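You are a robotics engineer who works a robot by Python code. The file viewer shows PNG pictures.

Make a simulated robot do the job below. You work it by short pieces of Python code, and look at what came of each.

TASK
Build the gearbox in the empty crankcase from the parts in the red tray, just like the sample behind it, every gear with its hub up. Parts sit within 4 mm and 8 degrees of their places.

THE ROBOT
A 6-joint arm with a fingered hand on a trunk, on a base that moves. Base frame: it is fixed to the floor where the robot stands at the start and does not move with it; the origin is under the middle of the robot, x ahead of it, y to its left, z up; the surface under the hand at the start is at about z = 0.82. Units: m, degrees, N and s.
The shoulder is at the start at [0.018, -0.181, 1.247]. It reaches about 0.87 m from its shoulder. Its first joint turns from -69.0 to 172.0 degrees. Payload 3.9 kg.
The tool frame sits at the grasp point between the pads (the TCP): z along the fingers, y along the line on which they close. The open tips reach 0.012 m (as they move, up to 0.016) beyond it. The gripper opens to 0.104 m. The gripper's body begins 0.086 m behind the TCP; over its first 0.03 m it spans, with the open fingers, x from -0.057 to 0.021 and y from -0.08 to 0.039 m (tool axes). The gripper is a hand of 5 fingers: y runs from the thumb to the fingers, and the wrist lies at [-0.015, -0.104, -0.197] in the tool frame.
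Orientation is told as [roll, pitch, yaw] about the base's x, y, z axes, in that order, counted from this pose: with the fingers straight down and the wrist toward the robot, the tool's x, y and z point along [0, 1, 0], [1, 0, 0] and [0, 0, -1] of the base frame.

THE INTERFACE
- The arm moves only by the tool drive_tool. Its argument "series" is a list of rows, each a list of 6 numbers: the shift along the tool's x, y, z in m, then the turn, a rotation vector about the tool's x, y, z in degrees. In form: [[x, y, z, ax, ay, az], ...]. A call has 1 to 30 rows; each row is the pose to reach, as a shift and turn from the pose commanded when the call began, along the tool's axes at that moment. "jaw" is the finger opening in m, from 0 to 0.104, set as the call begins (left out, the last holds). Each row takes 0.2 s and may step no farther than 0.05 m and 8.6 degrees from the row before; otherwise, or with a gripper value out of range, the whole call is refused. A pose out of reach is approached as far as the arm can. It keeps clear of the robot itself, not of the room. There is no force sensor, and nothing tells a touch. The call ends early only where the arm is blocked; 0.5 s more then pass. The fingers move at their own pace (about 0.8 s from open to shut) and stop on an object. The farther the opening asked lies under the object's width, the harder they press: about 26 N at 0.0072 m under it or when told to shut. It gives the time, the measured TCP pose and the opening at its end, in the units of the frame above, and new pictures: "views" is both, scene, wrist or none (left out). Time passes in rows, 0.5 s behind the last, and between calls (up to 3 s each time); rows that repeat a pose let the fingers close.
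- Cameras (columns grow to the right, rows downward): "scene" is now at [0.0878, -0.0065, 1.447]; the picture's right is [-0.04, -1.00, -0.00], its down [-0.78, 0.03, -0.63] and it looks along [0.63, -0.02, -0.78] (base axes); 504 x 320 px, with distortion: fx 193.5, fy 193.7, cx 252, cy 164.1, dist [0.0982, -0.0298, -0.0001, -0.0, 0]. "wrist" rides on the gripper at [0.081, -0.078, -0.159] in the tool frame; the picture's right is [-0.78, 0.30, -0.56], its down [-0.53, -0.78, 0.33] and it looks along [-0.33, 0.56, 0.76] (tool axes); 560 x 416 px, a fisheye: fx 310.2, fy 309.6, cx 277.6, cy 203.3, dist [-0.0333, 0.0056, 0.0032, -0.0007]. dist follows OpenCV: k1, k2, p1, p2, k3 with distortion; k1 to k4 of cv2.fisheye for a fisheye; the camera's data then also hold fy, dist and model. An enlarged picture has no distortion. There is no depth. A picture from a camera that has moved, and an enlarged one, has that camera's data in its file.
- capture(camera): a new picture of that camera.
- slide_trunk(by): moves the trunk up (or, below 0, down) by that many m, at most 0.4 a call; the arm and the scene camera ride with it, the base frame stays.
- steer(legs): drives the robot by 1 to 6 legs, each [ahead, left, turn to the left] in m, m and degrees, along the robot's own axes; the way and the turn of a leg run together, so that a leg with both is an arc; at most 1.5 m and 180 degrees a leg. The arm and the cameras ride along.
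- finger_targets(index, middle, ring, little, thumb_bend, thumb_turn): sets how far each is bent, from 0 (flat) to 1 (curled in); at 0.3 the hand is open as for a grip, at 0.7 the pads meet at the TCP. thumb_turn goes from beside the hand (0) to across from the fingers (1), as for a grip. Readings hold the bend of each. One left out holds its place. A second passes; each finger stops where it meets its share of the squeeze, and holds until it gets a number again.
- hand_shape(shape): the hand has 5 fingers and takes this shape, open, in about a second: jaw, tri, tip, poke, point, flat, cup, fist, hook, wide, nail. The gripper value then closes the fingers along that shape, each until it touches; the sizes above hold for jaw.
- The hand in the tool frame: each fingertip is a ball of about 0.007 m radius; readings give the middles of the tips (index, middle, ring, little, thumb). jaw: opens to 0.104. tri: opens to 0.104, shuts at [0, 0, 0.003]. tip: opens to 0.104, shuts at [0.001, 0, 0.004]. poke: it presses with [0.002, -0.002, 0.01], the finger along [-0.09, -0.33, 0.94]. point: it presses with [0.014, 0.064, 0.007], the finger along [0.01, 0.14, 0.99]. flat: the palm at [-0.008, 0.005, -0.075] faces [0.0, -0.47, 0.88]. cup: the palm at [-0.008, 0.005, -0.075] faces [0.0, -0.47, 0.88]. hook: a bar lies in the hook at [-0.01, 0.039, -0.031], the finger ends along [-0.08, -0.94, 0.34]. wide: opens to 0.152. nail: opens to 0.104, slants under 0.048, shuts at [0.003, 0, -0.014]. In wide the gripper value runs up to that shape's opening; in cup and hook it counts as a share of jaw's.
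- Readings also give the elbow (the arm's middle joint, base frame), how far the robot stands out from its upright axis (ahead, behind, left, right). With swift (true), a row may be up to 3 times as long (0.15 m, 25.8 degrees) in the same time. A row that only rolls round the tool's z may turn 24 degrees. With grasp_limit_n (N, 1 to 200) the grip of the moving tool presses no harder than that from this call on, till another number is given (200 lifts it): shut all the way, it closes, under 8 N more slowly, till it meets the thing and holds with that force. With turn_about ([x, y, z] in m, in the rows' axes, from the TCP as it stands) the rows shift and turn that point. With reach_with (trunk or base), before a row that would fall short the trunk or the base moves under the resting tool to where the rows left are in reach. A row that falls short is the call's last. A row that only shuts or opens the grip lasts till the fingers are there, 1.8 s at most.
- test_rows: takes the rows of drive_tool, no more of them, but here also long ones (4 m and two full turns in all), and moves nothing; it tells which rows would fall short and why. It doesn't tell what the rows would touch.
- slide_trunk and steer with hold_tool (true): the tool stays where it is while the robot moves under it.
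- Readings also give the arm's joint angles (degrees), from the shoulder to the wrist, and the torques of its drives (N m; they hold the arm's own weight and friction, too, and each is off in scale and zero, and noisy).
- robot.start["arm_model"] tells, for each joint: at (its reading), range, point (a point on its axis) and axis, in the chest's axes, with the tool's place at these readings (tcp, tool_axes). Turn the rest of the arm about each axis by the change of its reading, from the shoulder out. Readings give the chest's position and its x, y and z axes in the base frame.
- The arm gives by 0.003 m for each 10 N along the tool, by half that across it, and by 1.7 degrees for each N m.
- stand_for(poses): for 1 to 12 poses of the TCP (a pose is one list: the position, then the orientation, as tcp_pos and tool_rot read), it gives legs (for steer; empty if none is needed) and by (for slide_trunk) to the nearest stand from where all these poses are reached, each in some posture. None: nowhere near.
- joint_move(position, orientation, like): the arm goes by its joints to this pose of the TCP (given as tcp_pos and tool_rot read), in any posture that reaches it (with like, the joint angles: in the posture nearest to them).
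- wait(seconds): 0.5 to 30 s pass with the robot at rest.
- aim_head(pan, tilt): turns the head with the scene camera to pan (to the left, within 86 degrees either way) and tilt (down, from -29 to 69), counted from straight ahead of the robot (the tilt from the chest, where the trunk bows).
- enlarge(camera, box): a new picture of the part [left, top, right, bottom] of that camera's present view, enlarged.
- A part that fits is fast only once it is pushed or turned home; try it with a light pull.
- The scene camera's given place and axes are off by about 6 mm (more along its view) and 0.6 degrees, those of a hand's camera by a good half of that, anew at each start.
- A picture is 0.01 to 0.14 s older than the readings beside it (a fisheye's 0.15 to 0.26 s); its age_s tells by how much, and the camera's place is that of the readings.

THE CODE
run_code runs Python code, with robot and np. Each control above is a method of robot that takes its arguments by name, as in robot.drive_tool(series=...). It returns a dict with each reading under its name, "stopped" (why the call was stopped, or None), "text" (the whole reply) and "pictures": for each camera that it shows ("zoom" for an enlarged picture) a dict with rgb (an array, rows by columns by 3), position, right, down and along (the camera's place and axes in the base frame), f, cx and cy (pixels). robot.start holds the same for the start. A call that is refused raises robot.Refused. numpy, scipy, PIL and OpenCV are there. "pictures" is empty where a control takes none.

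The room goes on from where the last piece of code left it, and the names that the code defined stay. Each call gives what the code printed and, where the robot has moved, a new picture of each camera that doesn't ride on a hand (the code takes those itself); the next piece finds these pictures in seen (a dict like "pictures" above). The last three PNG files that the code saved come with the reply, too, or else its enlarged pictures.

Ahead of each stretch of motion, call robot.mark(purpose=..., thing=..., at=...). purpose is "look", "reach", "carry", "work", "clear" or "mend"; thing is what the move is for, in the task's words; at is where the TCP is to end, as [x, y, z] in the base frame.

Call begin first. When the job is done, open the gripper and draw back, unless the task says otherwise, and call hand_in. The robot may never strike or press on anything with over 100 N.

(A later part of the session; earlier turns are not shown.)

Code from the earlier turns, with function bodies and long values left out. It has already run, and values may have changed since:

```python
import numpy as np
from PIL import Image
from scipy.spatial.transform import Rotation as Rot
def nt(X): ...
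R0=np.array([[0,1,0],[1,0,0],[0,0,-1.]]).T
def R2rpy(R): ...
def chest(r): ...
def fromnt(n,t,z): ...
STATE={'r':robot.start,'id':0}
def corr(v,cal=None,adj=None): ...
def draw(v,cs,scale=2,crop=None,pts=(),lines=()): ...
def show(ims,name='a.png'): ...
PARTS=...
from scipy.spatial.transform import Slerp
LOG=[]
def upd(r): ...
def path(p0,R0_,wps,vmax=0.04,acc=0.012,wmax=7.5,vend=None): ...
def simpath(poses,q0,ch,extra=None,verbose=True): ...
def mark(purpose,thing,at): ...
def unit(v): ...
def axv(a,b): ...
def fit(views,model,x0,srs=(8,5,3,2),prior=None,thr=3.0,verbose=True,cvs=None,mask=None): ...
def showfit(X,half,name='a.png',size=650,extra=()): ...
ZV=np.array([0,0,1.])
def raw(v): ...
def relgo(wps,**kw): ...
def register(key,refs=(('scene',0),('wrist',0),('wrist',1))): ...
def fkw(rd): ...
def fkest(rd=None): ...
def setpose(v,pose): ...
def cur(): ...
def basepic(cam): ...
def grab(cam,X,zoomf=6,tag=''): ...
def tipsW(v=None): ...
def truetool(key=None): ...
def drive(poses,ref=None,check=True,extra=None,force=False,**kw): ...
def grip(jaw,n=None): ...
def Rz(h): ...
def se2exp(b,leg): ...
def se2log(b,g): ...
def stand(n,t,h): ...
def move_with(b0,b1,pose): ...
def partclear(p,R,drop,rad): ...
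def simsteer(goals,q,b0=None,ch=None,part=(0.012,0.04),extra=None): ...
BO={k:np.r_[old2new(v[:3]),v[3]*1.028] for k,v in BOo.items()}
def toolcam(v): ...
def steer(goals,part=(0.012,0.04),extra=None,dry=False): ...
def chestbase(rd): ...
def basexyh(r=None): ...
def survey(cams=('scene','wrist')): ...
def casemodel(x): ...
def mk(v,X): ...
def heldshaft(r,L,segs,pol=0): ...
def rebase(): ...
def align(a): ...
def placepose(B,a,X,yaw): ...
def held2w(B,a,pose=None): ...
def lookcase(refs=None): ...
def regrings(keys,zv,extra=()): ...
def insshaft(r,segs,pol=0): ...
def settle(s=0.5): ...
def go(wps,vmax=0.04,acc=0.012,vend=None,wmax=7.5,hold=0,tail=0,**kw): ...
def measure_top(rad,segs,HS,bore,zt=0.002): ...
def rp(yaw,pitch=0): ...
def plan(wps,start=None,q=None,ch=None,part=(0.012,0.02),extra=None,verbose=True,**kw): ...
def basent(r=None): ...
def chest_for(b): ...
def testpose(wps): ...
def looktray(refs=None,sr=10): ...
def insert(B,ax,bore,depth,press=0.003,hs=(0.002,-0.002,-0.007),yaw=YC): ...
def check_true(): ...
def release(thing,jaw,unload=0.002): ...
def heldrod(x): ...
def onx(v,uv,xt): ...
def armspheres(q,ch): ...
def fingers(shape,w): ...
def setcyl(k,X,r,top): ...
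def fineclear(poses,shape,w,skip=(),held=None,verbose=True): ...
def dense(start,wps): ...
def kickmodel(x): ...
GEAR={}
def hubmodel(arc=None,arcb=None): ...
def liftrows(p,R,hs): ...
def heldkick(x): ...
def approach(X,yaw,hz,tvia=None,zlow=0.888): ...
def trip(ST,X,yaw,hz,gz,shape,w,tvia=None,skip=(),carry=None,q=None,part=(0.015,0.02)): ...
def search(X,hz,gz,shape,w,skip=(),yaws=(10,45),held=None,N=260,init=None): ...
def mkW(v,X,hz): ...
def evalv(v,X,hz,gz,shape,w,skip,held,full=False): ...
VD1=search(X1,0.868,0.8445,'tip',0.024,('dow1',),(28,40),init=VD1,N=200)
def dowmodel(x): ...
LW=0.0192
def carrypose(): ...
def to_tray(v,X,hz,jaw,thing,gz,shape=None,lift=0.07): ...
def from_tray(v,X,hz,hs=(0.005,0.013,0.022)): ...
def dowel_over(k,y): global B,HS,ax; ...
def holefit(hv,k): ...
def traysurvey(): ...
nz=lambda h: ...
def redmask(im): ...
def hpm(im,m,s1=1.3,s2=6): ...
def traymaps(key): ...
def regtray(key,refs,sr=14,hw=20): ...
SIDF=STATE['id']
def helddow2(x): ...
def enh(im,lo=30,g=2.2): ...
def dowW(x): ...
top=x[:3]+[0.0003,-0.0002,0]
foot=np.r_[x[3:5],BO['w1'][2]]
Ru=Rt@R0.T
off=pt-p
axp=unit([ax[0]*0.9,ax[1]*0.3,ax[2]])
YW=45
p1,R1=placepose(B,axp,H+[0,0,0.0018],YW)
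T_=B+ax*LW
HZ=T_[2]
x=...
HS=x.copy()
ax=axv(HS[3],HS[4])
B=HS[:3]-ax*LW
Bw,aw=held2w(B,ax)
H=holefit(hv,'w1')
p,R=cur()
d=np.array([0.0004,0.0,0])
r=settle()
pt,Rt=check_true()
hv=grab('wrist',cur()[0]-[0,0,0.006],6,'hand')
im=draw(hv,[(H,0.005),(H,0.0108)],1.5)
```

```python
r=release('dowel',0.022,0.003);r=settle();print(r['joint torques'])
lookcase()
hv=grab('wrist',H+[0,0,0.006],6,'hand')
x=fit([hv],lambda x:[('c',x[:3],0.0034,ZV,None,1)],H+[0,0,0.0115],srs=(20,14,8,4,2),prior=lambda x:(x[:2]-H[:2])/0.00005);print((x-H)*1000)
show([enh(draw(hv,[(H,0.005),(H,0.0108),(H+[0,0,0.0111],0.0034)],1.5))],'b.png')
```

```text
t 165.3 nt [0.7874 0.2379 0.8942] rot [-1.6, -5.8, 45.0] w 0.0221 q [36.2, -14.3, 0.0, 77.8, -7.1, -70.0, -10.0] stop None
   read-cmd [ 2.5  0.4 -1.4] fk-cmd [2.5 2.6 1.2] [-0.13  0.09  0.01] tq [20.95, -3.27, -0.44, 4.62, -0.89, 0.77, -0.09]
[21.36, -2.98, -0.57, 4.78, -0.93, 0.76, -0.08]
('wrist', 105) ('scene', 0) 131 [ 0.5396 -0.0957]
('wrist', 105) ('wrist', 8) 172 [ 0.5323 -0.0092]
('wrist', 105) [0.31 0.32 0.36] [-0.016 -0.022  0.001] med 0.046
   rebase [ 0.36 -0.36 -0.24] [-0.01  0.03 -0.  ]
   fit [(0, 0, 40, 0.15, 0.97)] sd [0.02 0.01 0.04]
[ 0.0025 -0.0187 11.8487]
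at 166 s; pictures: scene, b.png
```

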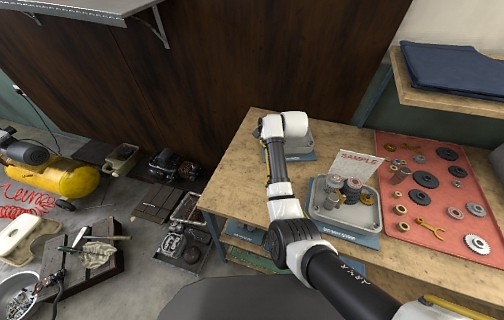

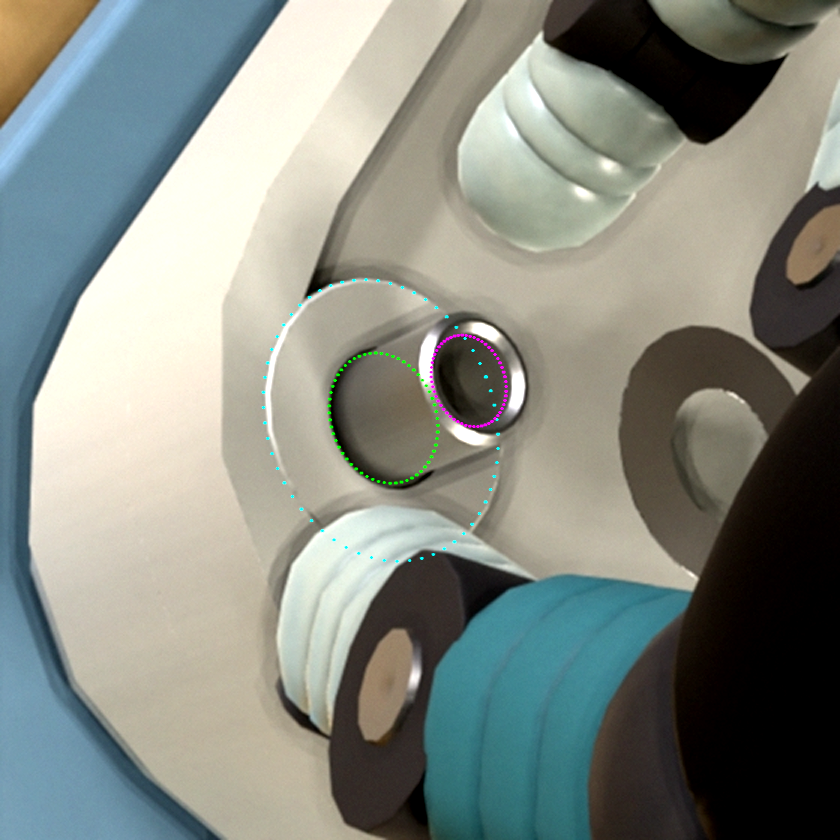

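```python
setcyl('cW1',BO['w1'],0.005,BO['w1'][2]+0.012)
RT=dict(D1=0.039,D2=0.0345,D3=0.031,D4=0.027,L1=0.018,L2=0.0225,L3=0.026,L4=0.03,brass=0.0225)
GZ=0.8455
def gsearch(k,yaws=(10,45),N=220,init=None):
    X=fromnt(*PARTS[k],0.8405)
    return search(X,0.868,GZ,'tri',0.04,(k,k+'h'),yaws,held=[[0,0,0.021,RT[k]]],N=N,init=init)
VG={}
VG['D1']=gsearch('D1',(15,40),init=VD1)
```

```text
{'n': 0.18, 't': -0.08, 'h': 21.293, 'yaw': 18.318, 'n1': 0.69, 't1': -0.243, 'z1': 0.96, 'y1': 27.069, 'p1': 0.997, 't2': -0.313} 
   score 0.88 m 1.0 clear (0.038, 'wr', 'shelf', 9) lim 8.3 cond 0.071 q [ 34.  17.   0.  71.  17. -67.  -3.] fine {'drum': (0.0144, 'held', 18)}
at 166 s; pictures: none, as the robot has not moved
```

```python
RB=dict(D=0.0092,L=0.0077,b=0.0062)
def gearloc(k,refs=None,table=True):
    X=fromnt(*PARTS[k],0.8403);sid=STATE['id']
    traysurvey();regtray(('wrist',sid),refs or [('scene',0),('wrist',0),('wrist',SIDF)]);rebase()
    v=grab('wrist',X,5,'pick');rb=RB[k[0]]
    def model(x):
        c=x[:3];return [('c',c,x[3],ZV,[(-150,-20)],0),('c',c,x[3],ZV,[(100,210)],0),('c',c,x[4],ZV,None,0)]
    x=fit([v],model,[*X,0.0134,rb],srs=(24,16,10,5,3,2),thr=1.2,prior=lambda x:[(x[2]-0.8403)/0.00005,(x[3]-0.0134)/0.00005,(x[4]-rb)/0.00005]);print(k,nt(x[:3]),x[3:])
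    showfit(x[:3],0.035,'a.png',800,extra=[('c',x[:3]-[0,0,0.0076],RT[k],ZV,None,0)]);GEAR[k]=x;return x
X=fromnt(*PARTS['D1'],0.8405)
to_tray(VG['D1'],X,0.868,0.04,'largest dark gear',GZ,shape='tri')
x=gearloc('D1')
Image.fromarray(enh(np.array(Image.open('a.png')),10,2)).save('a.png')
```

```text
rows 10 err 0.0 clear (0.064, 'hand', 'case', 0) lim 6.5 step 9.5 cond 0.069 qend [  26.   -6.    0.  132.   -5. -108.   -5.]
would fall short: row 5, 6, 7, 8, 9, 10 (row 5: the arm would meet the robot's body; short by 0.006 m and 0.0 degrees; another posture of the arm reaches the last pose; with reach_with the robot looks for a place from which the rows are in reach)
fingertips at the last pose, as now bent (base frame): [[0.653, 0.216, 1.042], [0.632, 0.192, 1.088], [0.638, 0.176, 1.096], [0.642, 0.166, 1.102], [0.621, 0.196, 1.036]]
Traceback (most recent call last):
  File "code105", line 12, in <module>
    to_tray(VG['D1'],X,0.868,0.04,'largest dark gear',GZ,shape='tri')
    ~~~~~~~^^^^^^^^^^^^^^^^^^^^^^^^^^^^^^^^^^^^^^^^^^^^^^^^^^^^^^^^^^
  File "code87", line 5, in to_tray
    r=go([(p+[0,0,lift],R,0.05),carrypose()],acc=0.01,**({} if shape else dict(jaw=jaw)))
  File "code46", line 7, in go
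    return drive(ps,**kw)
  File "code35", line 10, in drive
    if not force and (bad or s['clear'][0]<0.003): raise RuntimeError('path not clear')
                                                   ^^^^^^^^^^^^^^^^^^^^^^^^^^^^^^^^^^^^
RuntimeError: path not clear
at 166 s; pictures: scene
```

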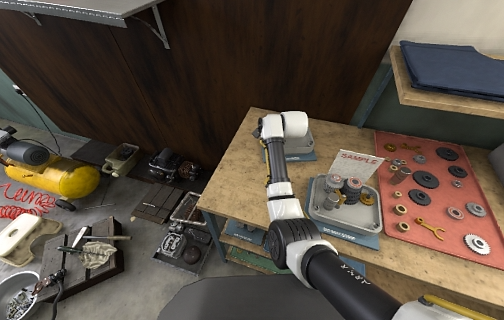

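```python
import inspect, time
p,R=cur();print(nt(p),R2rpy(R),STATE['r']['joint angles'],basent());cp=carrypose();print(nt(cp[0]),R2rpy(cp[1]))
cands={'a':[(p+[0,0,0.03],R,0.02),(fromnt(0.76,0.20,0.965),rp(45,0),0.05),cp],
 'b':[(p+[0,0,0.03],R,0.02),(fromnt(0.755,0.19,0.965),rp(45,2),0.05),cp],
 'c':[(p+[0,0,0.035],R,0.025),(fromnt(0.745,0.18,0.98),rp(45,4),0.05),cp],
 'd':[(p+[0,0,0.04],R,0.03),cp]}
for k,W in cands.items():
    ps=path(p,R,W,acc=0.01);s=simpath(ps,STATE['r']['joint angles'],chest(STATE['r']),verbose=False)
    print(k,testpose(W),s['Q'][:,1].min().round(1),s['clear']);fineclear(dense((p,R),W),'tip',0.022,skip=('cW1',))
```

```text
[0.7851 0.2375 0.8953] [-1.6144 -5.9899 44.9966] [36.2, -14.3, 0.0, 77.8, -7.1, -70.0, -10.0] [ 0.1527  0.1054 32.0919]
[0.663  0.0794 1.042 ] [ -0.     -10.      33.8044]
a ('OK', [26, -6, 0, 132, -5, -108, -5]) -14.2 (0.063, 'hand', 'case', 0)
   fine {}
b ('OK', [26, -6, 0, 132, -5, -108, -5]) -14.2 (0.063, 'hand', 'case', 0)
   fine {}
c ('OK', [26, -6, 0, 132, -5, -108, -5]) -14.3 (0.063, 'hand', 'case', 0)
   fine {}
d ("row 4, 5, 6, 7, 8, 9 (row 4: the arm would meet the robot's body; short by ", [26, -6, 0, 132, -5, -108, -5]) -14.5 (0.063, 'hand', 'case', 0)
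   fine {}
at 166 s; pictures: scene
```

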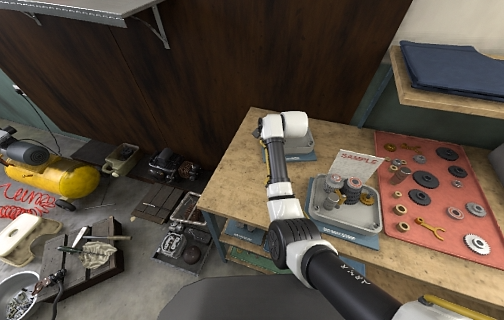

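```python
def to_tray(v,X,hz,jaw,thing,gz,shape=None,lift=0.07,out=None):
    p,R=cur()
    r=go((out or [(p+[0,0,lift],R,0.05)])+[carrypose()],acc=0.01,**({} if shape else dict(jaw=jaw)));assert not r['stopped']
    mark('reach',thing,np.r_[X[:2],gz])
    r=steer([stand(v['n'],v['t'],v['h'])]);assert not r['stopped']
    if shape: upd(robot.hand_shape(shape=shape))
    r=go(mkW(v,X,hz),vend=0.008,jaw=jaw);assert not r['stopped']
    settle()
X=fromnt(*PARTS['D1'],0.8405)
mark('clear','dowel',cp[0])
to_tray(VG['D1'],X,0.868,0.04,'largest dark gear',GZ,shape='tri',out=cands['c'][:-1])
x=gearloc('D1')
Image.fromarray(basepic('wrist')['rgb']).resize((1120,832)).save('b.png')
```

```text
rows 10 err 0.0 clear (0.063, 'hand', 'case', 0) lim 6.5 step 8.5 cond 0.069 qend [  26.   -6.    0.  132.   -5. -108.   -5.]
t 168.2 nt [0.6665 0.0791 1.0435] rot [0.1, -9.7, 33.9] w 0.0217 q [27.0, -6.7, 0.0, 130.8, -5.2, -109.0, -5.4] stop None
   read-cmd [3.5 0.3 1.5] fk-cmd [3.8 0.3 3.4] [-0.08  0.05  0.08] tq [15.95, -0.55, -0.3, 2.84, -0.28, 0.75, -0.06]
legs [[-0.022, -0.184, -10.799]] clear (0.05, 'hand', 'shelf') part (0.027, 'card') nmax 0.18 tcp end [ 0.6796 -0.1983  1.0464]
t 170.1 nt [ 0.6815 -0.1982  1.0447] rot [-0.1, -9.8, 23.1] w 0.0217 q [27.2, -7.2, 0.0, 130.7, -5.6, -109.2, -5.8] stop None
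   base 0.1804 -0.0792 21.20415696355859 miss [ 0.3  0.9 -0.1] read-cmd [3.1 1.  2.7] fk-cmd [3.1 0.9 2.8] [ -0.    -10.     22.917]
rows 11 err 0.0 clear (0.037, 'wr', 'shelf', 10) lim 7.4 step 9.0 cond 0.071 qend [ 35.  18.   0.  74.  17. -71.  -2.]
t 174.1 nt [ 0.8495 -0.3397  0.8693] rot [0.3, 0.3, 18.4] w 0.0402 q [35.4, 18.1, 0.0, 74.3, 17.5, -71.7, -2.3] stop None
   read-cmd [ 2.8 -3.1  1.3] fk-cmd [ 4.  -2.1  1.5] [0.18 0.14 0.18] tq [20.11, 3.31, -0.58, 5.08, -1.09, 0.73, -0.1]
('scene', 0) 171 [ 1.1723 -1.5731]
('wrist', 0) 198 [ 1.2781 -1.997 ]
('wrist', 89) 165 [ 0.9901 -1.7792]
('wrist', 110) [ 3.12 -0.15  0.32] [ 0.077 -0.315 -0.021] med 0.141
   rebase [ 1.56 -1.1   1.04] [0.21 0.19 0.16]
   fit [(0, 0, 26, 0.23, 0.81), (1, 0, 23, 0.1, 1.0), (2, 0, 72, -0.08, 0.79)] sd [0.02 0.02 0.02 0.01 0.01]
D1 [ 0.8466 -0.3343  0.8403] [0.0134 0.0092]
at 175 s; pictures: scene, a.png, b.png
```

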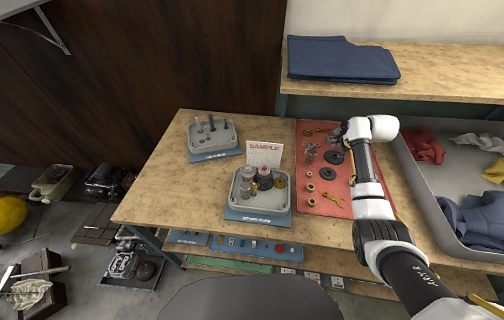

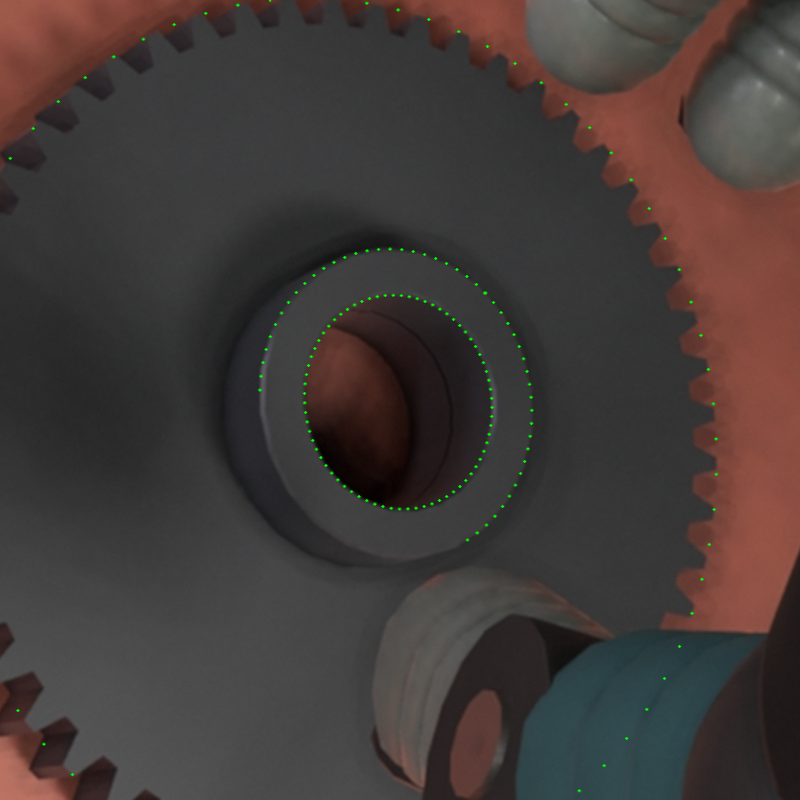

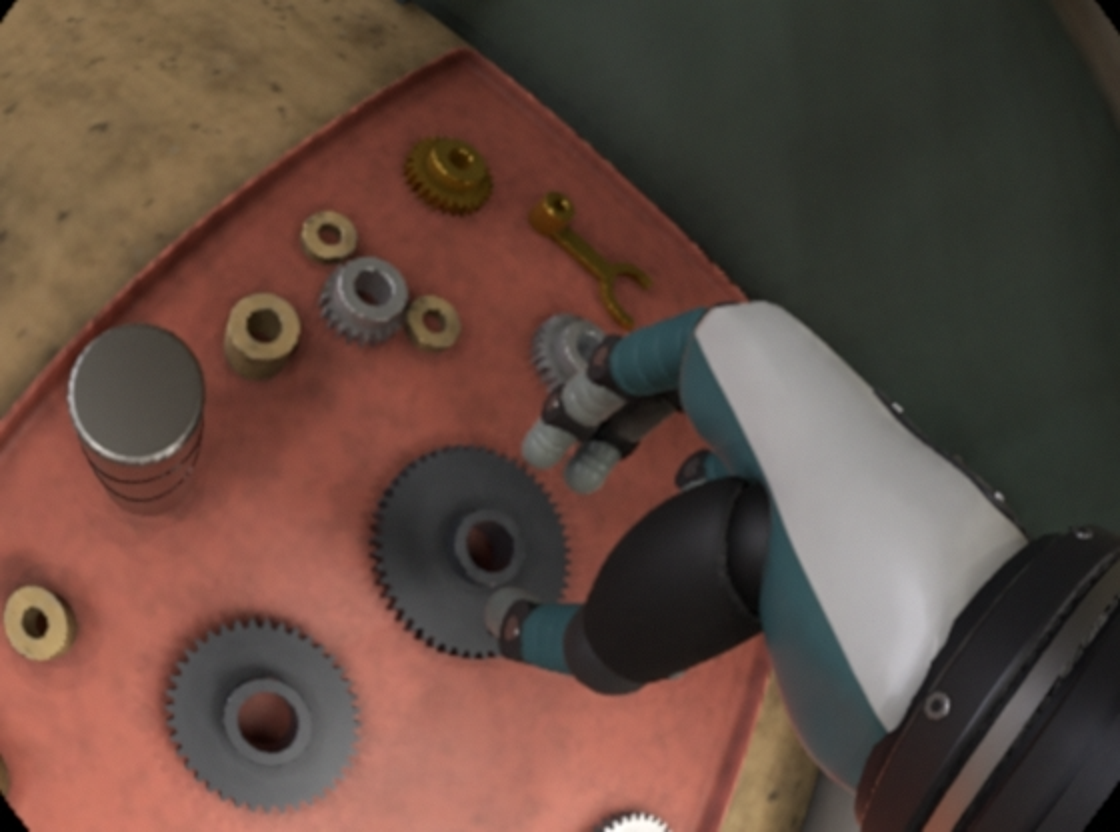

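```python
def gear_grip(k,yaw,gz=GZ,n=12,off=(0.0,0.0007)):
    x=GEAR[k];R=rp(yaw);p=np.r_[x[:2],gz]-R@np.array([off[0],off[1],0])
    p0=cur()[0]
    ps=[(np.r_[p[:2]*0.85+p0[:2]*0.15,p0[2]*0.6+gz*0.4],R),(np.r_[p[:2],gz+0.005],R),(p,R)]
    drive(ps);return grip(0.0,n)
r=gear_grip('D1',VG['D1']['yaw'])
print(r['text'])
settle()
hv=grab('wrist',cur()[0]-[0,0,0.004],4.5,'hand');Image.fromarray(enh(hv['rgb'],10,1.5)).resize((900,900)).save('a.png')
```

```text
rows 3 err 0.0 clear (0.046, 'wr', 'shelf', 0) lim 40.1 step 1.4 cond 0.114 qend [ 34.  17.   0.  72.  16. -68.  -2.]
t 176.2 nt [ 0.8466 -0.3363  0.8445] rot [-0.1, 0.2, 18.5] w 0.0402 q [34.2, 17.0, 0.0, 72.2, 16.3, -68.5, -2.8] stop None
   read-cmd [ 1.  -1.8 -1. ] fk-cmd [ 3.  -0.8  0.7] [-0.28  0.11  0.21] tq [20.72, 4.09, -0.34, 5.0, -0.95, 0.58, -0.12]
t 177.9 nt [ 0.8481 -0.3365  0.8494] rot [-0.1, 0.1, 18.6] w 0.0173 q [34.2, 17.1, 0.0, 72.5, 16.3, -68.7, -2.7] stop None
   read-cmd [ 2.5 -1.7  3.9] fk-cmd [ 1.1 -2.3  3.5] [-0.3  -0.03  0.15] tq [18.06, 3.29, -0.44, 3.69, -0.7, 0.31, -0.15]
   tips [[0.0075, 0.0104, 0.0034], [-0.0094, 0.0139, 0.0027], [-0.0005, -0.0135, 0.0017]] [0.68, 0.65, 0.98, 1.0, 0.63, 1.0]
t: 177.9
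tcp_pos: [0.897, -0.1669, 0.8494]
tool_rot: [-0.1, 0.1, 18.6]
grip_width: 0.0173
shape: tri
bend: [0.68, 0.65, 0.98, 1.0, 0.63, 1.0]
fingertips: [[0.0075, 0.0104, 0.0034], [-0.0094, 0.0139, 0.0027], [-0.025, -0.0074, -0.0601], [-0.0361, -0.008, -0.0667], [-0.0005, -0.0135, 0.0017]]
joint angles: [34.2, 17.1, 0.0, 72.5, 16.3, -68.7, -2.7]
joint torques: [18.06, 3.29, -0.44, 3.69, -0.7, 0.31, -0.15]
elbow: [0.4906, -0.2265, 0.9977]
joints allow a turn about the tool's z of: [90.0, -50.0]
trunk travel left (down, up): [-0.351, 0.106]
robot x, y, heading: [0.1935, -0.0426, 21.1]
stands out: [0.665, 0.318, 0.284, 0.432]
chest position: [0.1745, -0.0558, 1.2466]
chest axes: [[0.9318, 0.3617, -0.032], [-0.3618, 0.9323, 0.0026], [0.0307, 0.0092, 0.9995]]
head pan, tilt: [-2.0, 49.3]
at 178 s; pictures: scene, a.png
```

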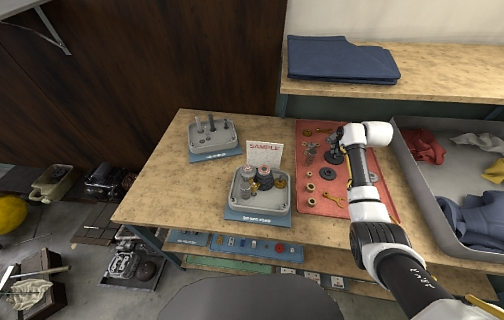

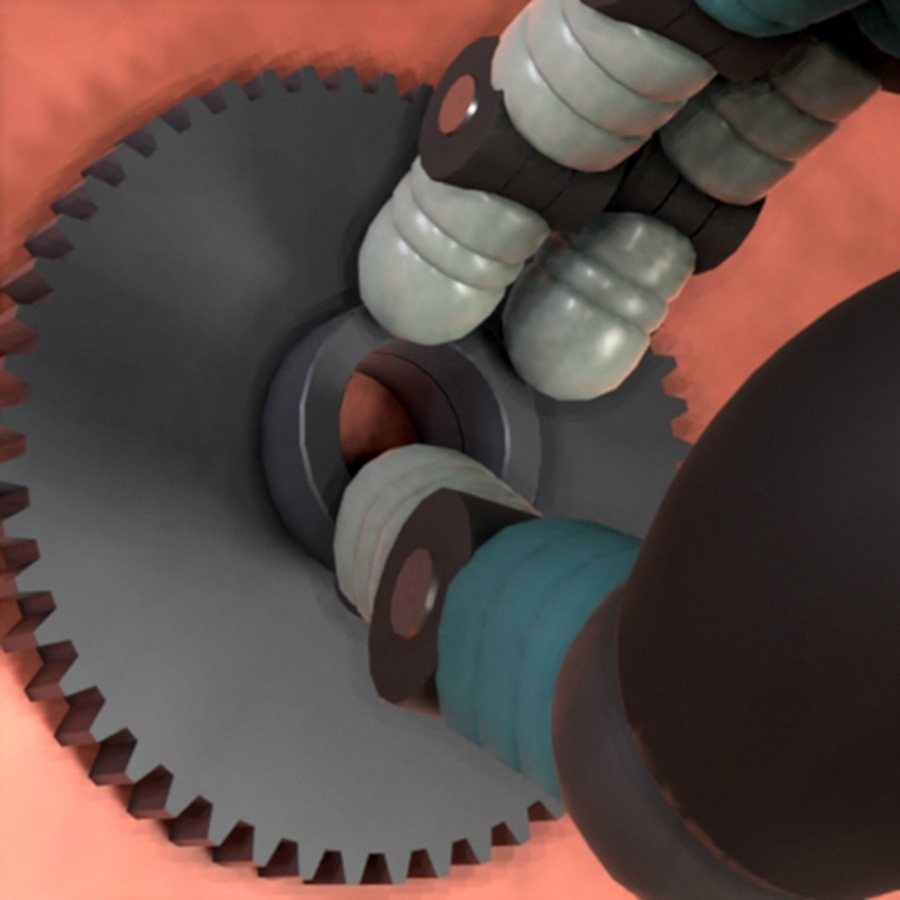

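```python
seenw=set()
for l in LOG:
    if 'fingertips' in l:
        key=(l.get('shape'),round(l['grip_width'],3))
        if key not in seenw: seenw.add(key);print(key,np.array(l['fingertips'])[[0,1,4]].tolist())
sid=STATE['id'];traysurvey();regtray(('wrist',sid),[('scene',0),('wrist',0),('wrist',SIDF),('wrist',110)])
pt,Rt=truetool();print('true-cmd',((pt-cur()[0])*1000).round(2),pt)
tips=np.array(STATE['r']['fingertips'])[[0,1,4]]@Rt.T+pt
print(tips-GEAR['D1'][:3])
x=GEAR['D1']
cs=[(x[:3],0.0134),(x[:3],0.0092),(x[:3]-[0,0,0.0076],0.0134),(x[:3]-[0,0,0.0076],0.039)]
c=corr(hv)
cs+=[(t_,0.007,None,None,unit(c['position']-t_)) for t_ in tips]
Image.fromarray(enh(draw(hv,cs,scale=2),10,1.5)).save('a.png')
```

```text
('jaw', 0.104) [[0.0056, 0.0589, 0.0034], [-0.0107, 0.0586, 0.0035], [0.0003, -0.0588, 0.0018]]
('tri', 0.102) [[0.0082, 0.0581, 0.0033], [-0.0095, 0.0588, 0.0041], [0.0003, -0.0588, 0.0018]]
('tri', 0.036) [[0.0086, 0.0254, 0.0045], [-0.0084, 0.0256, 0.0041], [0.0008, -0.0262, 0.0031]]
('tri', 0.037) [[0.0086, 0.0254, 0.0045], [-0.0084, 0.0256, 0.0041], [0.0008, -0.0262, 0.0031]]
('tri', 0.005) [[0.0084, 0.0067, 0.0043], [-0.0078, 0.0097, 0.004], [-0.0001, -0.0113, 0.0029]]
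('tri', 0.004) [[0.0079, 0.0045, 0.0047], [-0.0082, 0.0111, 0.0039], [-0.0005, -0.0093, 0.0031]]
('tri', 0.039) [[0.0087, 0.0271, 0.0041], [-0.0089, 0.027, 0.0041], [0.0, -0.0275, 0.0032]]
('tri', 0.01) [[0.008, 0.0098, 0.0039], [-0.0087, 0.0146, 0.0041], [-0.0005, -0.011, 0.0025]]
('tri', 0.008) [[0.0088, 0.0092, 0.0039], [-0.0087, 0.0146, 0.0041], [-0.0005, -0.011, 0.0025]]
('tri', 0.009) [[0.0095, 0.0095, 0.0035], [-0.0091, 0.0142, 0.0023], [-0.0012, -0.0121, 0.0033]]
('tri', 0.04) [[0.0089, 0.0283, 0.0046], [-0.0082, 0.027, 0.0042], [-0.0005, -0.0278, 0.0024]]
('tip', 0.09) [[0.0018, 0.0572, 0.0023], [-0.0086, -0.004, -0.0445], [-0.0004, -0.059, 0.002]]
('tip', 0.025) [[0.0001, 0.0193, 0.0044], [-0.0079, -0.0036, -0.0473], [0.0005, -0.0211, 0.003]]
('tip', 0.003) [[0.0009, 0.0092, 0.0038], [-0.0083, -0.0033, -0.0489], [-0.0001, -0.0101, 0.0032]]
('tip', 0.001) [[0.0007, 0.0086, 0.0044], [-0.0075, -0.0028, -0.059], [-0.0001, -0.0101, 0.0032]]
('tip', 0.002) [[0.0007, 0.0086, 0.0044], [-0.0075, -0.0028, -0.059], [-0.0001, -0.0101, 0.0032]]
('tip', 0.031) [[0.0001, 0.0231, 0.0042], [-0.0096, -0.0031, -0.0478], [0.0, -0.0234, 0.0028]]
('tip', 0.01) [[0.001, 0.0107, 0.004], [-0.0086, -0.0035, -0.0505], [0.0001, -0.0115, 0.0029]]
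('tip', 0.009) [[0.0014, 0.0108, 0.0046], [-0.0086, -0.0019, -0.058], [-0.0005, -0.0107, 0.0023]]
('tip', 0.03) [[-0.0002, 0.0226, 0.003], [-0.0077, -0.0032, -0.0497], [-0.0004, -0.023, 0.0027]]
('tip', 0.026) [[-0.0004, 0.0183, 0.0044], [-0.0081, -0.0044, -0.0471], [0.0007, -0.0198, 0.0028]]
('tip', 0.006) [[0.001, 0.007, 0.0035], [-0.0082, -0.0035, -0.0486], [-0.0001, -0.0132, 0.0035]]
('tip', 0.004) [[0.0008, 0.0071, 0.004], [-0.0076, -0.0027, -0.0569], [0.0003, -0.0126, 0.0022]]
('tip', 0.024) [[0.0002, 0.0198, 0.0047], [-0.0088, -0.0041, -0.049], [0.0003, -0.0202, 0.003]]
('tip', 0.023) [[0.0001, 0.0189, 0.0034], [-0.009, -0.0043, -0.0473], [0.0003, -0.0202, 0.003]]
('tip', 0.005) [[0.0008, 0.008, 0.0051], [-0.0081, -0.0018, -0.0569], [0.0002, -0.0109, 0.0017]]
('tip', 0.022) [[0.0004, 0.0189, 0.0042], [-0.008, -0.0038, -0.0504], [-0.0001, -0.0198, 0.0038]]
('tri', 0.093) [[0.0081, 0.0564, 0.0036], [-0.0086, 0.0551, 0.0047], [-0.0003, -0.0575, 0.0013]]
('tri', 0.017) [[0.0075, 0.0104, 0.0034], [-0.0094, 0.0139, 0.0027], [-0.0005, -0.0135, 0.0017]]
('tri', 0.016) [[0.0075, 0.0104, 0.0034], [-0.0094, 0.0139, 0.0027], [-0.0005, -0.0135, 0.0017]]
('scene', 0) 80 [ 0.8607 -2.8686]
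('wrist', 0) 116 [ 0.9992 -2.4787]
('wrist', 89) 115 [ 0.4993 -3.7273]
('wrist', 110) 152 [ 0.5176 -1.7413]
('wrist', 113) [ 2.07 -1.19 -2.44] [ 0.079  0.017 -0.166] med 0.142
true-cmd [ 0.49 -0.01  3.54] [ 0.895  -0.1652  0.849 ]
[[ 0.0073  0.0102  0.0053]
 [ 0.016  -0.0047  0.0061]
 [-0.0128 -0.005   0.007 ]]
at 178 s; pictures: a.png
```

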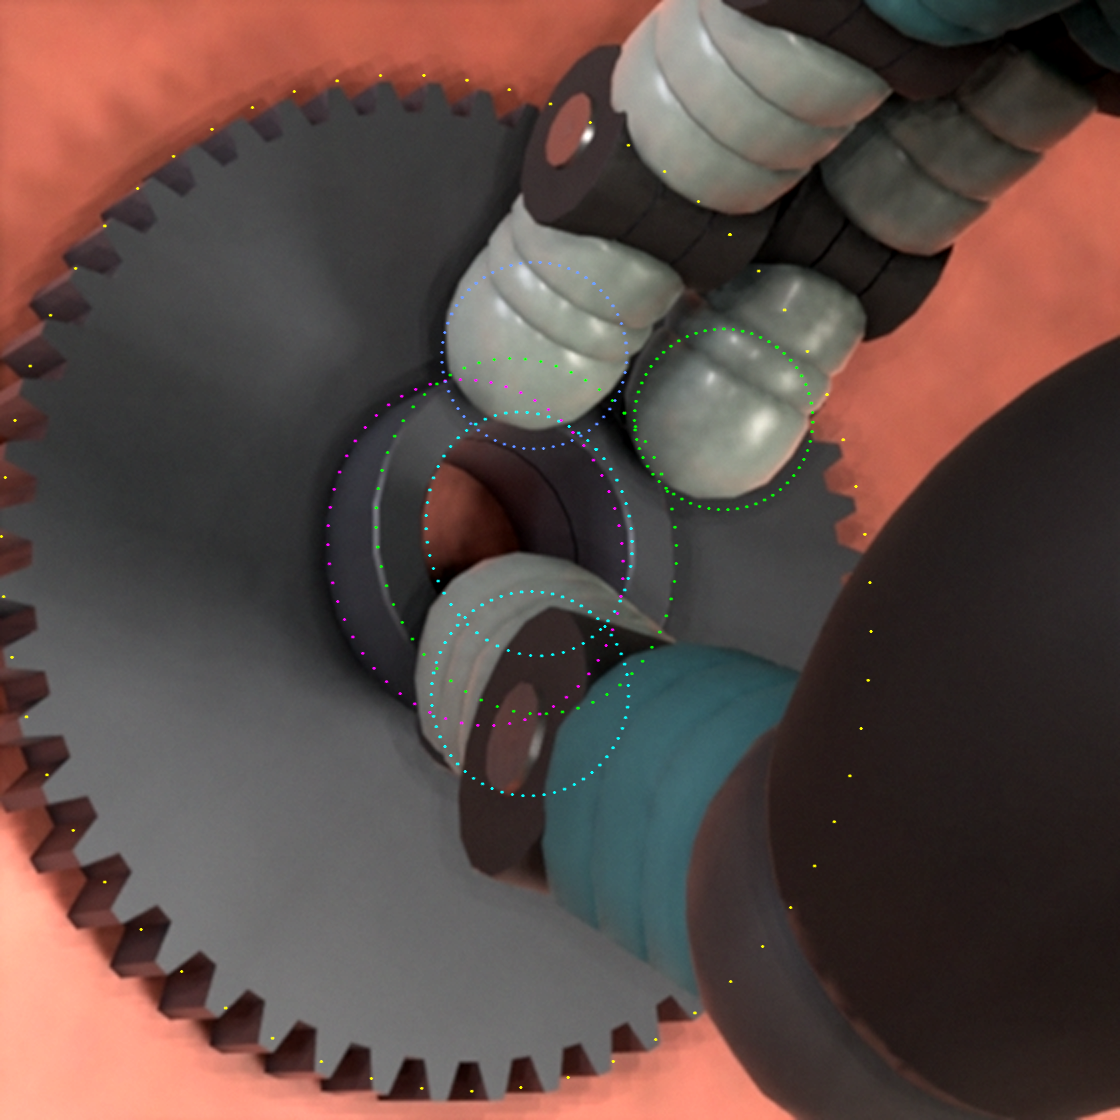

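```python
p,R=cur();x=GEAR['D1'];GZ=0.8412
mark('mend','largest dark gear',np.r_[p[:2],GZ])
r=drive([(p+[0,0,0.004],R),(p+[0,0,0.004],R),(p+[0,0,0.002],R),(np.r_[p[:2],GZ+0.002],R),(np.r_[p[:2],GZ],R)],jaw=0.036,check=False)
print(np.array(r['fingertips'])[[0,1,4]].tolist())
r=grip(0.0,12)
settle()
hv=grab('wrist',cur()[0]-[0,0,0.004],4.5,'hand')
sid=STATE['id'];traysurvey();regtray(('wrist',sid),[('scene',0),('wrist',0),('wrist',SIDF),('wrist',110)])
pt,Rt=truetool();print('true-cmd',((pt-cur()[0])*1000).round(2),pt)
tips=np.array(STATE['r']['fingertips'])[[0,1,4]]@Rt.T+pt
print(tips-GEAR['D1'][:3])
cs=[(x[:3],0.0134),(x[:3],0.0092),(x[:3]-[0,0,0.0076],0.0134),(x[:3]-[0,0,0.0076],0.039)]
c=corr(hv)
cs+=[(t_,0.007,None,None,unit(c['position']-t_)) for t_ in tips]
Image.fromarray(enh(draw(hv,cs,scale=2),10,1.5)).save('a.png')
```

```text
t 179.6 nt [ 0.8472 -0.336   0.8438] rot [-0.1, 0.2, 18.6] w 0.0377 q [34.1, 16.9, 0.0, 71.9, 16.2, -68.0, -2.8] stop None
   read-cmd [ 1.5 -1.4  2.6] fk-cmd [ 1.7 -0.   4.3] [-0.25  0.    0.15] tq [18.31, 3.12, -0.4, 4.16, -0.95, 0.54, -0.13]
[[0.0093, 0.0246, 0.0041], [-0.0085, 0.0246, 0.0038], [0.0004, -0.0252, 0.0039]]
t 180.3 nt [ 0.847  -0.3358  0.8439] rot [-0.1, 0.2, 18.6] w 0.0278 q [34.1, 16.9, 0.0, 71.8, 16.3, -68.0, -2.9] stop None
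   read-cmd [ 1.3 -1.3  2.7] fk-cmd [1.  0.1 3.6] [-0.24  0.09  0.23] tq [18.87, 3.45, -0.29, 3.83, -0.86, 0.35, -0.13]
   tips [[0.0087, 0.0192, 0.0042], [-0.0091, 0.0183, 0.0045], [0.0001, -0.022, 0.0026]] [0.61, 0.61, 0.95, 0.96, 0.58, 1.0]
('scene', 0) 110 [ 0.1027 -3.4351]
('wrist', 0) 128 [ 0.1491 -3.5124]
('wrist', 89) 124 [-0.157  -3.6719]
('wrist', 110) 169 [-0.051  -2.0701]
('wrist', 116) [ 1.84 -1.75 -1.96] [ 0.005 -0.029 -0.229] med 0.142
true-cmd [0.75 0.38 3.13] [ 0.8952 -0.1648  0.8443]
[[ 0.0123  0.0136 -0.0003]
 [ 0.0192 -0.0036  0.0005]
 [-0.0191 -0.0059  0.0014]]
at 181 s; pictures: scene, a.png
```

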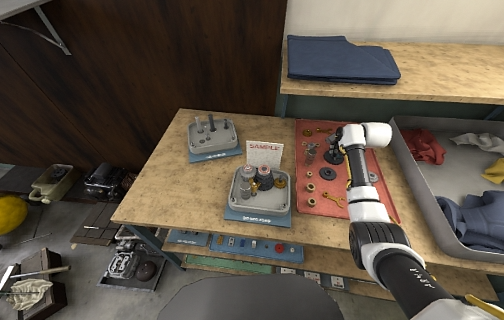

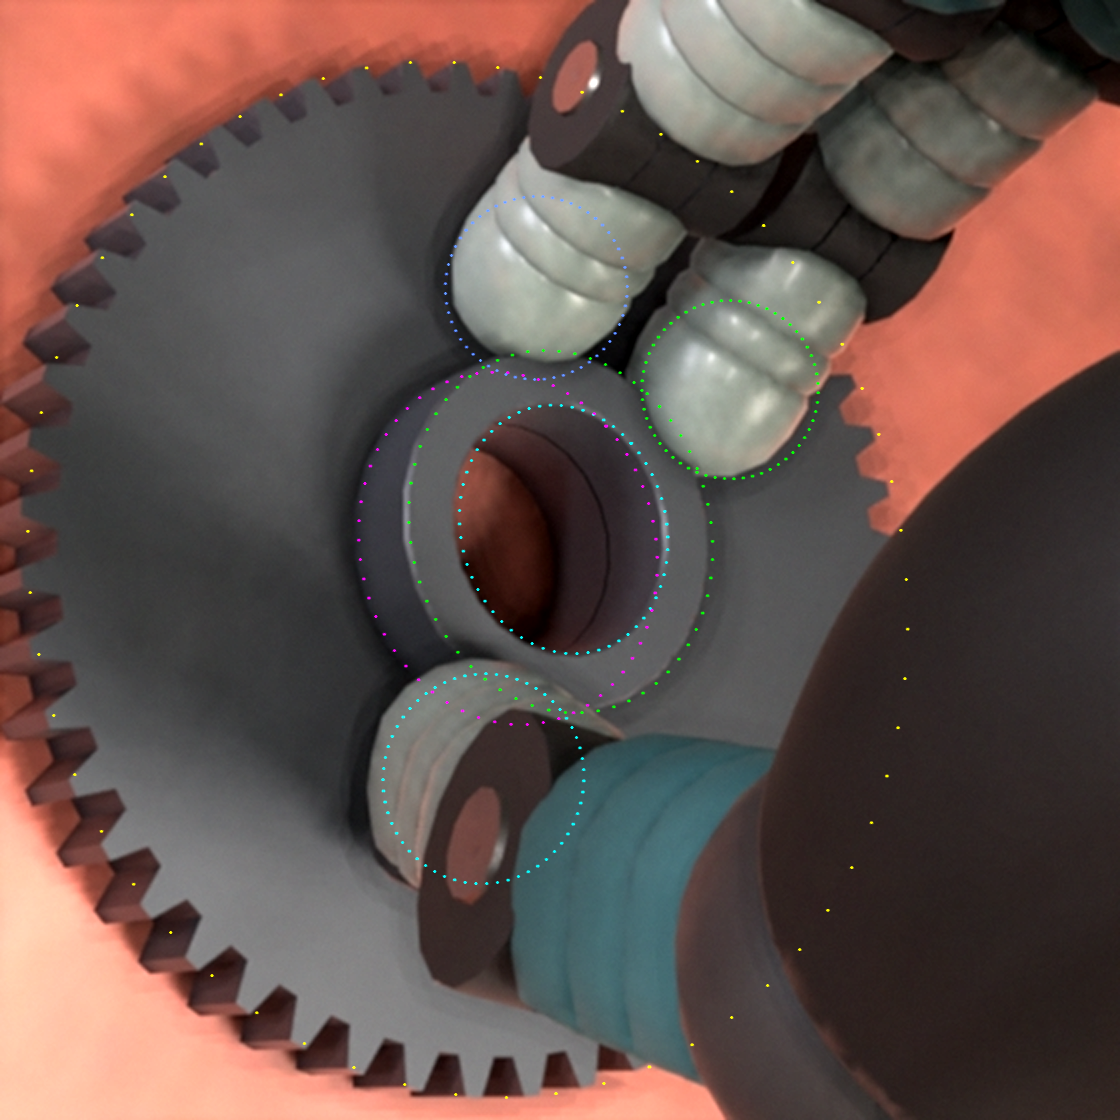

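```python
mark('carry','largest dark gear',BO['bD'][:3]+[0,0,0.022])
p,R=cur()
r=drive(liftrows(p,R,(0.004,0.009,0.016,0.024)),check=False);print(np.array(r['fingertips'])[[0,1,4]].tolist())
r=settle();print(r['grip_width'],np.array(r['fingertips'])[[0,1,4]].tolist())
hv=grab('wrist',cur()[0]-[0,0,0.004],4,'hand')
def heldgear(k,v,x0=(0.001,0,-0.004,0,0),zs=0.0007,rb=None):
    rb=rb or RB[k[0]]
    def model(x):
        c=x[:3];ax=axv(x[3],x[4])
        return [('c',c,0.0134,ax,[(-120,-70),(130,195)],0),('c',c,rb,ax,[(-180,175)],0),('c',c-ax*0.0076,0.0134,ax,[(-20,60)],0)]
    return fit([v],model,x0,srs=(12,8,5,3,2),thr=1.2,cvs=[toolcam(v)],prior=lambda x:[(x[2]-x0[2])/zs])
Image.fromarray(enh(hv['rgb'],10,1.5)).resize((1000,1000)).save('a.png')
```

```text
t 182.1 nt [ 0.8463 -0.3354  0.865 ] rot [-0.1, 0.2, 18.6] w 0.0063 q [34.8, 17.6, 0.0, 74.9, 16.5, -71.7, -2.1] stop None
   read-cmd [ 0.5 -1.  -0.2] fk-cmd [ 1.5 -1.4  2.9] [-0.33  0.06  0.13] tq [20.81, 4.11, -0.48, 4.71, -0.92, 0.66, -0.07]
[[0.0087, 0.0102, 0.0042], [-0.0088, 0.0078, 0.0027], [0.0003, -0.0111, 0.0022]]
0.0001 [[0.0093, 0.0043, 0.0041], [-0.0085, 0.0025, 0.0045], [0.0001, -0.0046, 0.002]]
at 183 s; pictures: scene, a.png
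```

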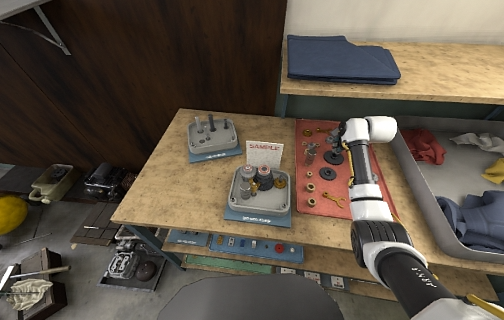

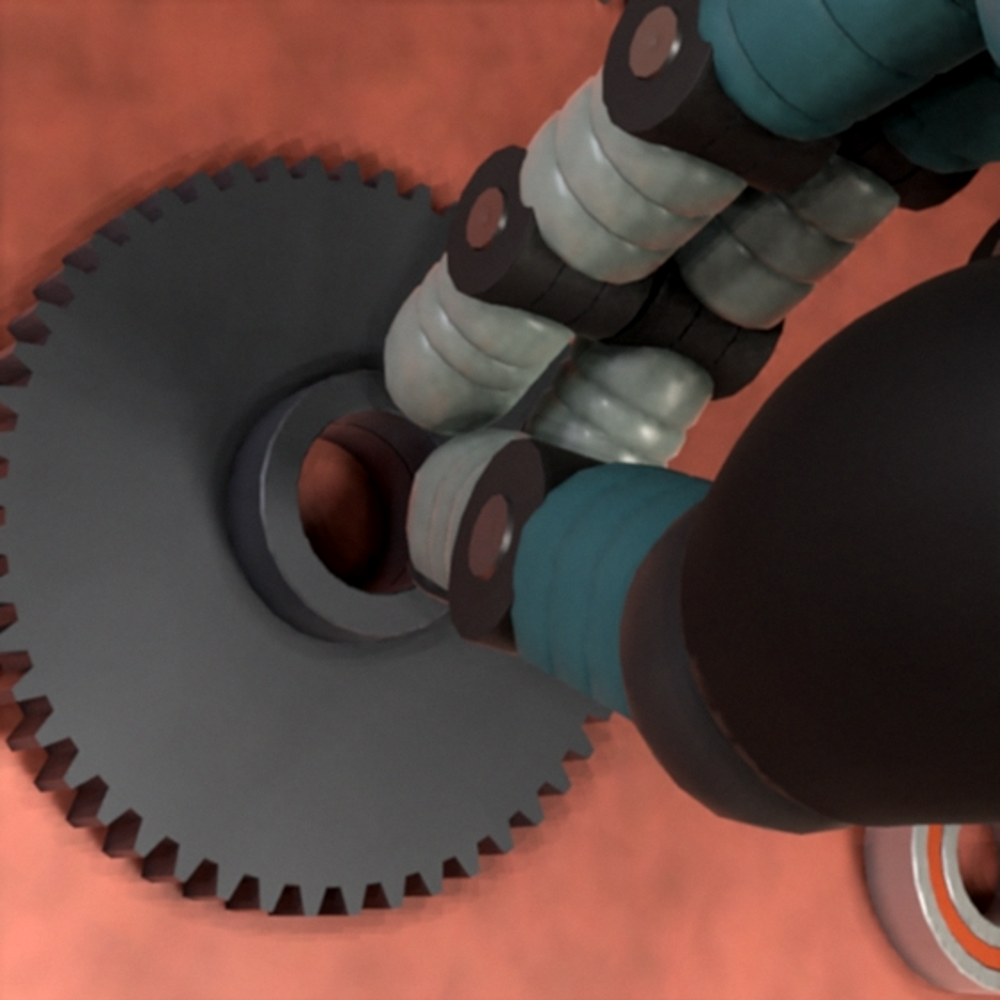

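```python
print([(l['t'],l['grip_width']) for l in LOG[-6:]])
mark('mend','largest dark gear',GEAR['D1'][:3])
r=upd(robot.hand_shape(shape='nail'));print(r['grip_width'],r['fingertips'],r['bend'])
r=grip(0.038);print(r['fingertips'])
r=settle();print(r['grip_width'],r['fingertips'],r['bend'])
x0=GEAR['D1'].copy();x=gearloc('D1',refs=[('scene',0),('wrist',0),('wrist',SIDF),('wrist',110)]);print((x-x0)*1000)
hv=grab('wrist',cur()[0]+[0,0,0.014],3.2,'hand')
Image.fromarray(enh(hv['rgb'],10,1.5)).resize((1100,1100)).save('b.png')
```

```text
[(178.4, 0.0162), (179.6, 0.0377), (180.3, 0.0278), (180.8, 0.0204), (182.1, 0.0063), (182.7, 0.0001)]
0.0949 [[0.0023, 0.0569, 0.0028], [-0.0089, -0.0053, -0.046], [-0.0251, -0.0068, -0.0563], [-0.036, -0.0083, -0.063], [-0.0002, -0.0552, 0.0028]] [0.32, 0.92, 0.96, 0.97, 0.32, 0.97]
t 185.4 nt [ 0.8463 -0.3353  0.8648] rot [-0.1, 0.2, 18.5] w 0.0381 q [34.8, 17.5, 0.0, 74.9, 16.5, -71.7, -2.1] stop None
   read-cmd [ 0.5 -0.9 -0.4] fk-cmd [ 1.3 -0.3  2.6] [-0.25  0.09  0.18] tq [20.25, 3.82, -0.44, 4.71, -1.0, 0.67, -0.09]
   tips [[0.0024, 0.0257, -0.0142], [-0.0085, -0.0038, -0.0463], [0.0008, -0.0271, -0.015]] [0.66, 0.93, 0.95, 0.96, 0.45, 1.0]
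[[0.0024, 0.0257, -0.0142], [-0.0085, -0.0038, -0.0463], [-0.0251, -0.0068, -0.0563], [-0.0357, -0.0078, -0.0611], [0.0008, -0.0271, -0.015]]
0.0383 [[0.0024, 0.0257, -0.0142], [-0.0085, -0.0038, -0.0463], [-0.0251, -0.0068, -0.0563], [-0.0357, -0.0078, -0.0611], [0.0008, -0.0271, -0.015]] [0.65, 0.93, 0.95, 0.96, 0.45, 1.0]
('scene', 0) 142 [ 0.0832 -0.0203]
('wrist', 0) 168 [ 0.1675 -0.4707]
('wrist', 89) 140 [ 0.0315 -0.2286]
('wrist', 110) 227 [ 0.2316 -0.1731]
('wrist', 121) [ 0.59 -0.54 -0.56] [-0.072 -0.027 -0.278] med 0.117
   rebase [ 0.14 -0.14  0.94] [-0.2   0.11  0.18]
   fit [(0, 0, 26, 0.12, 0.85), (1, 0, 23, -0.0, 1.0), (2, 0, 71, -0.07, 0.83)] sd [0.02 0.02 0.02 0.01 0.01]
D1 [ 0.8446 -0.3333  0.8403] [0.0134 0.0092]
[-2.1977  0.5423  0.0016  0.0184  0.0061]
at 186 s; pictures: scene, a.png, b.png
```

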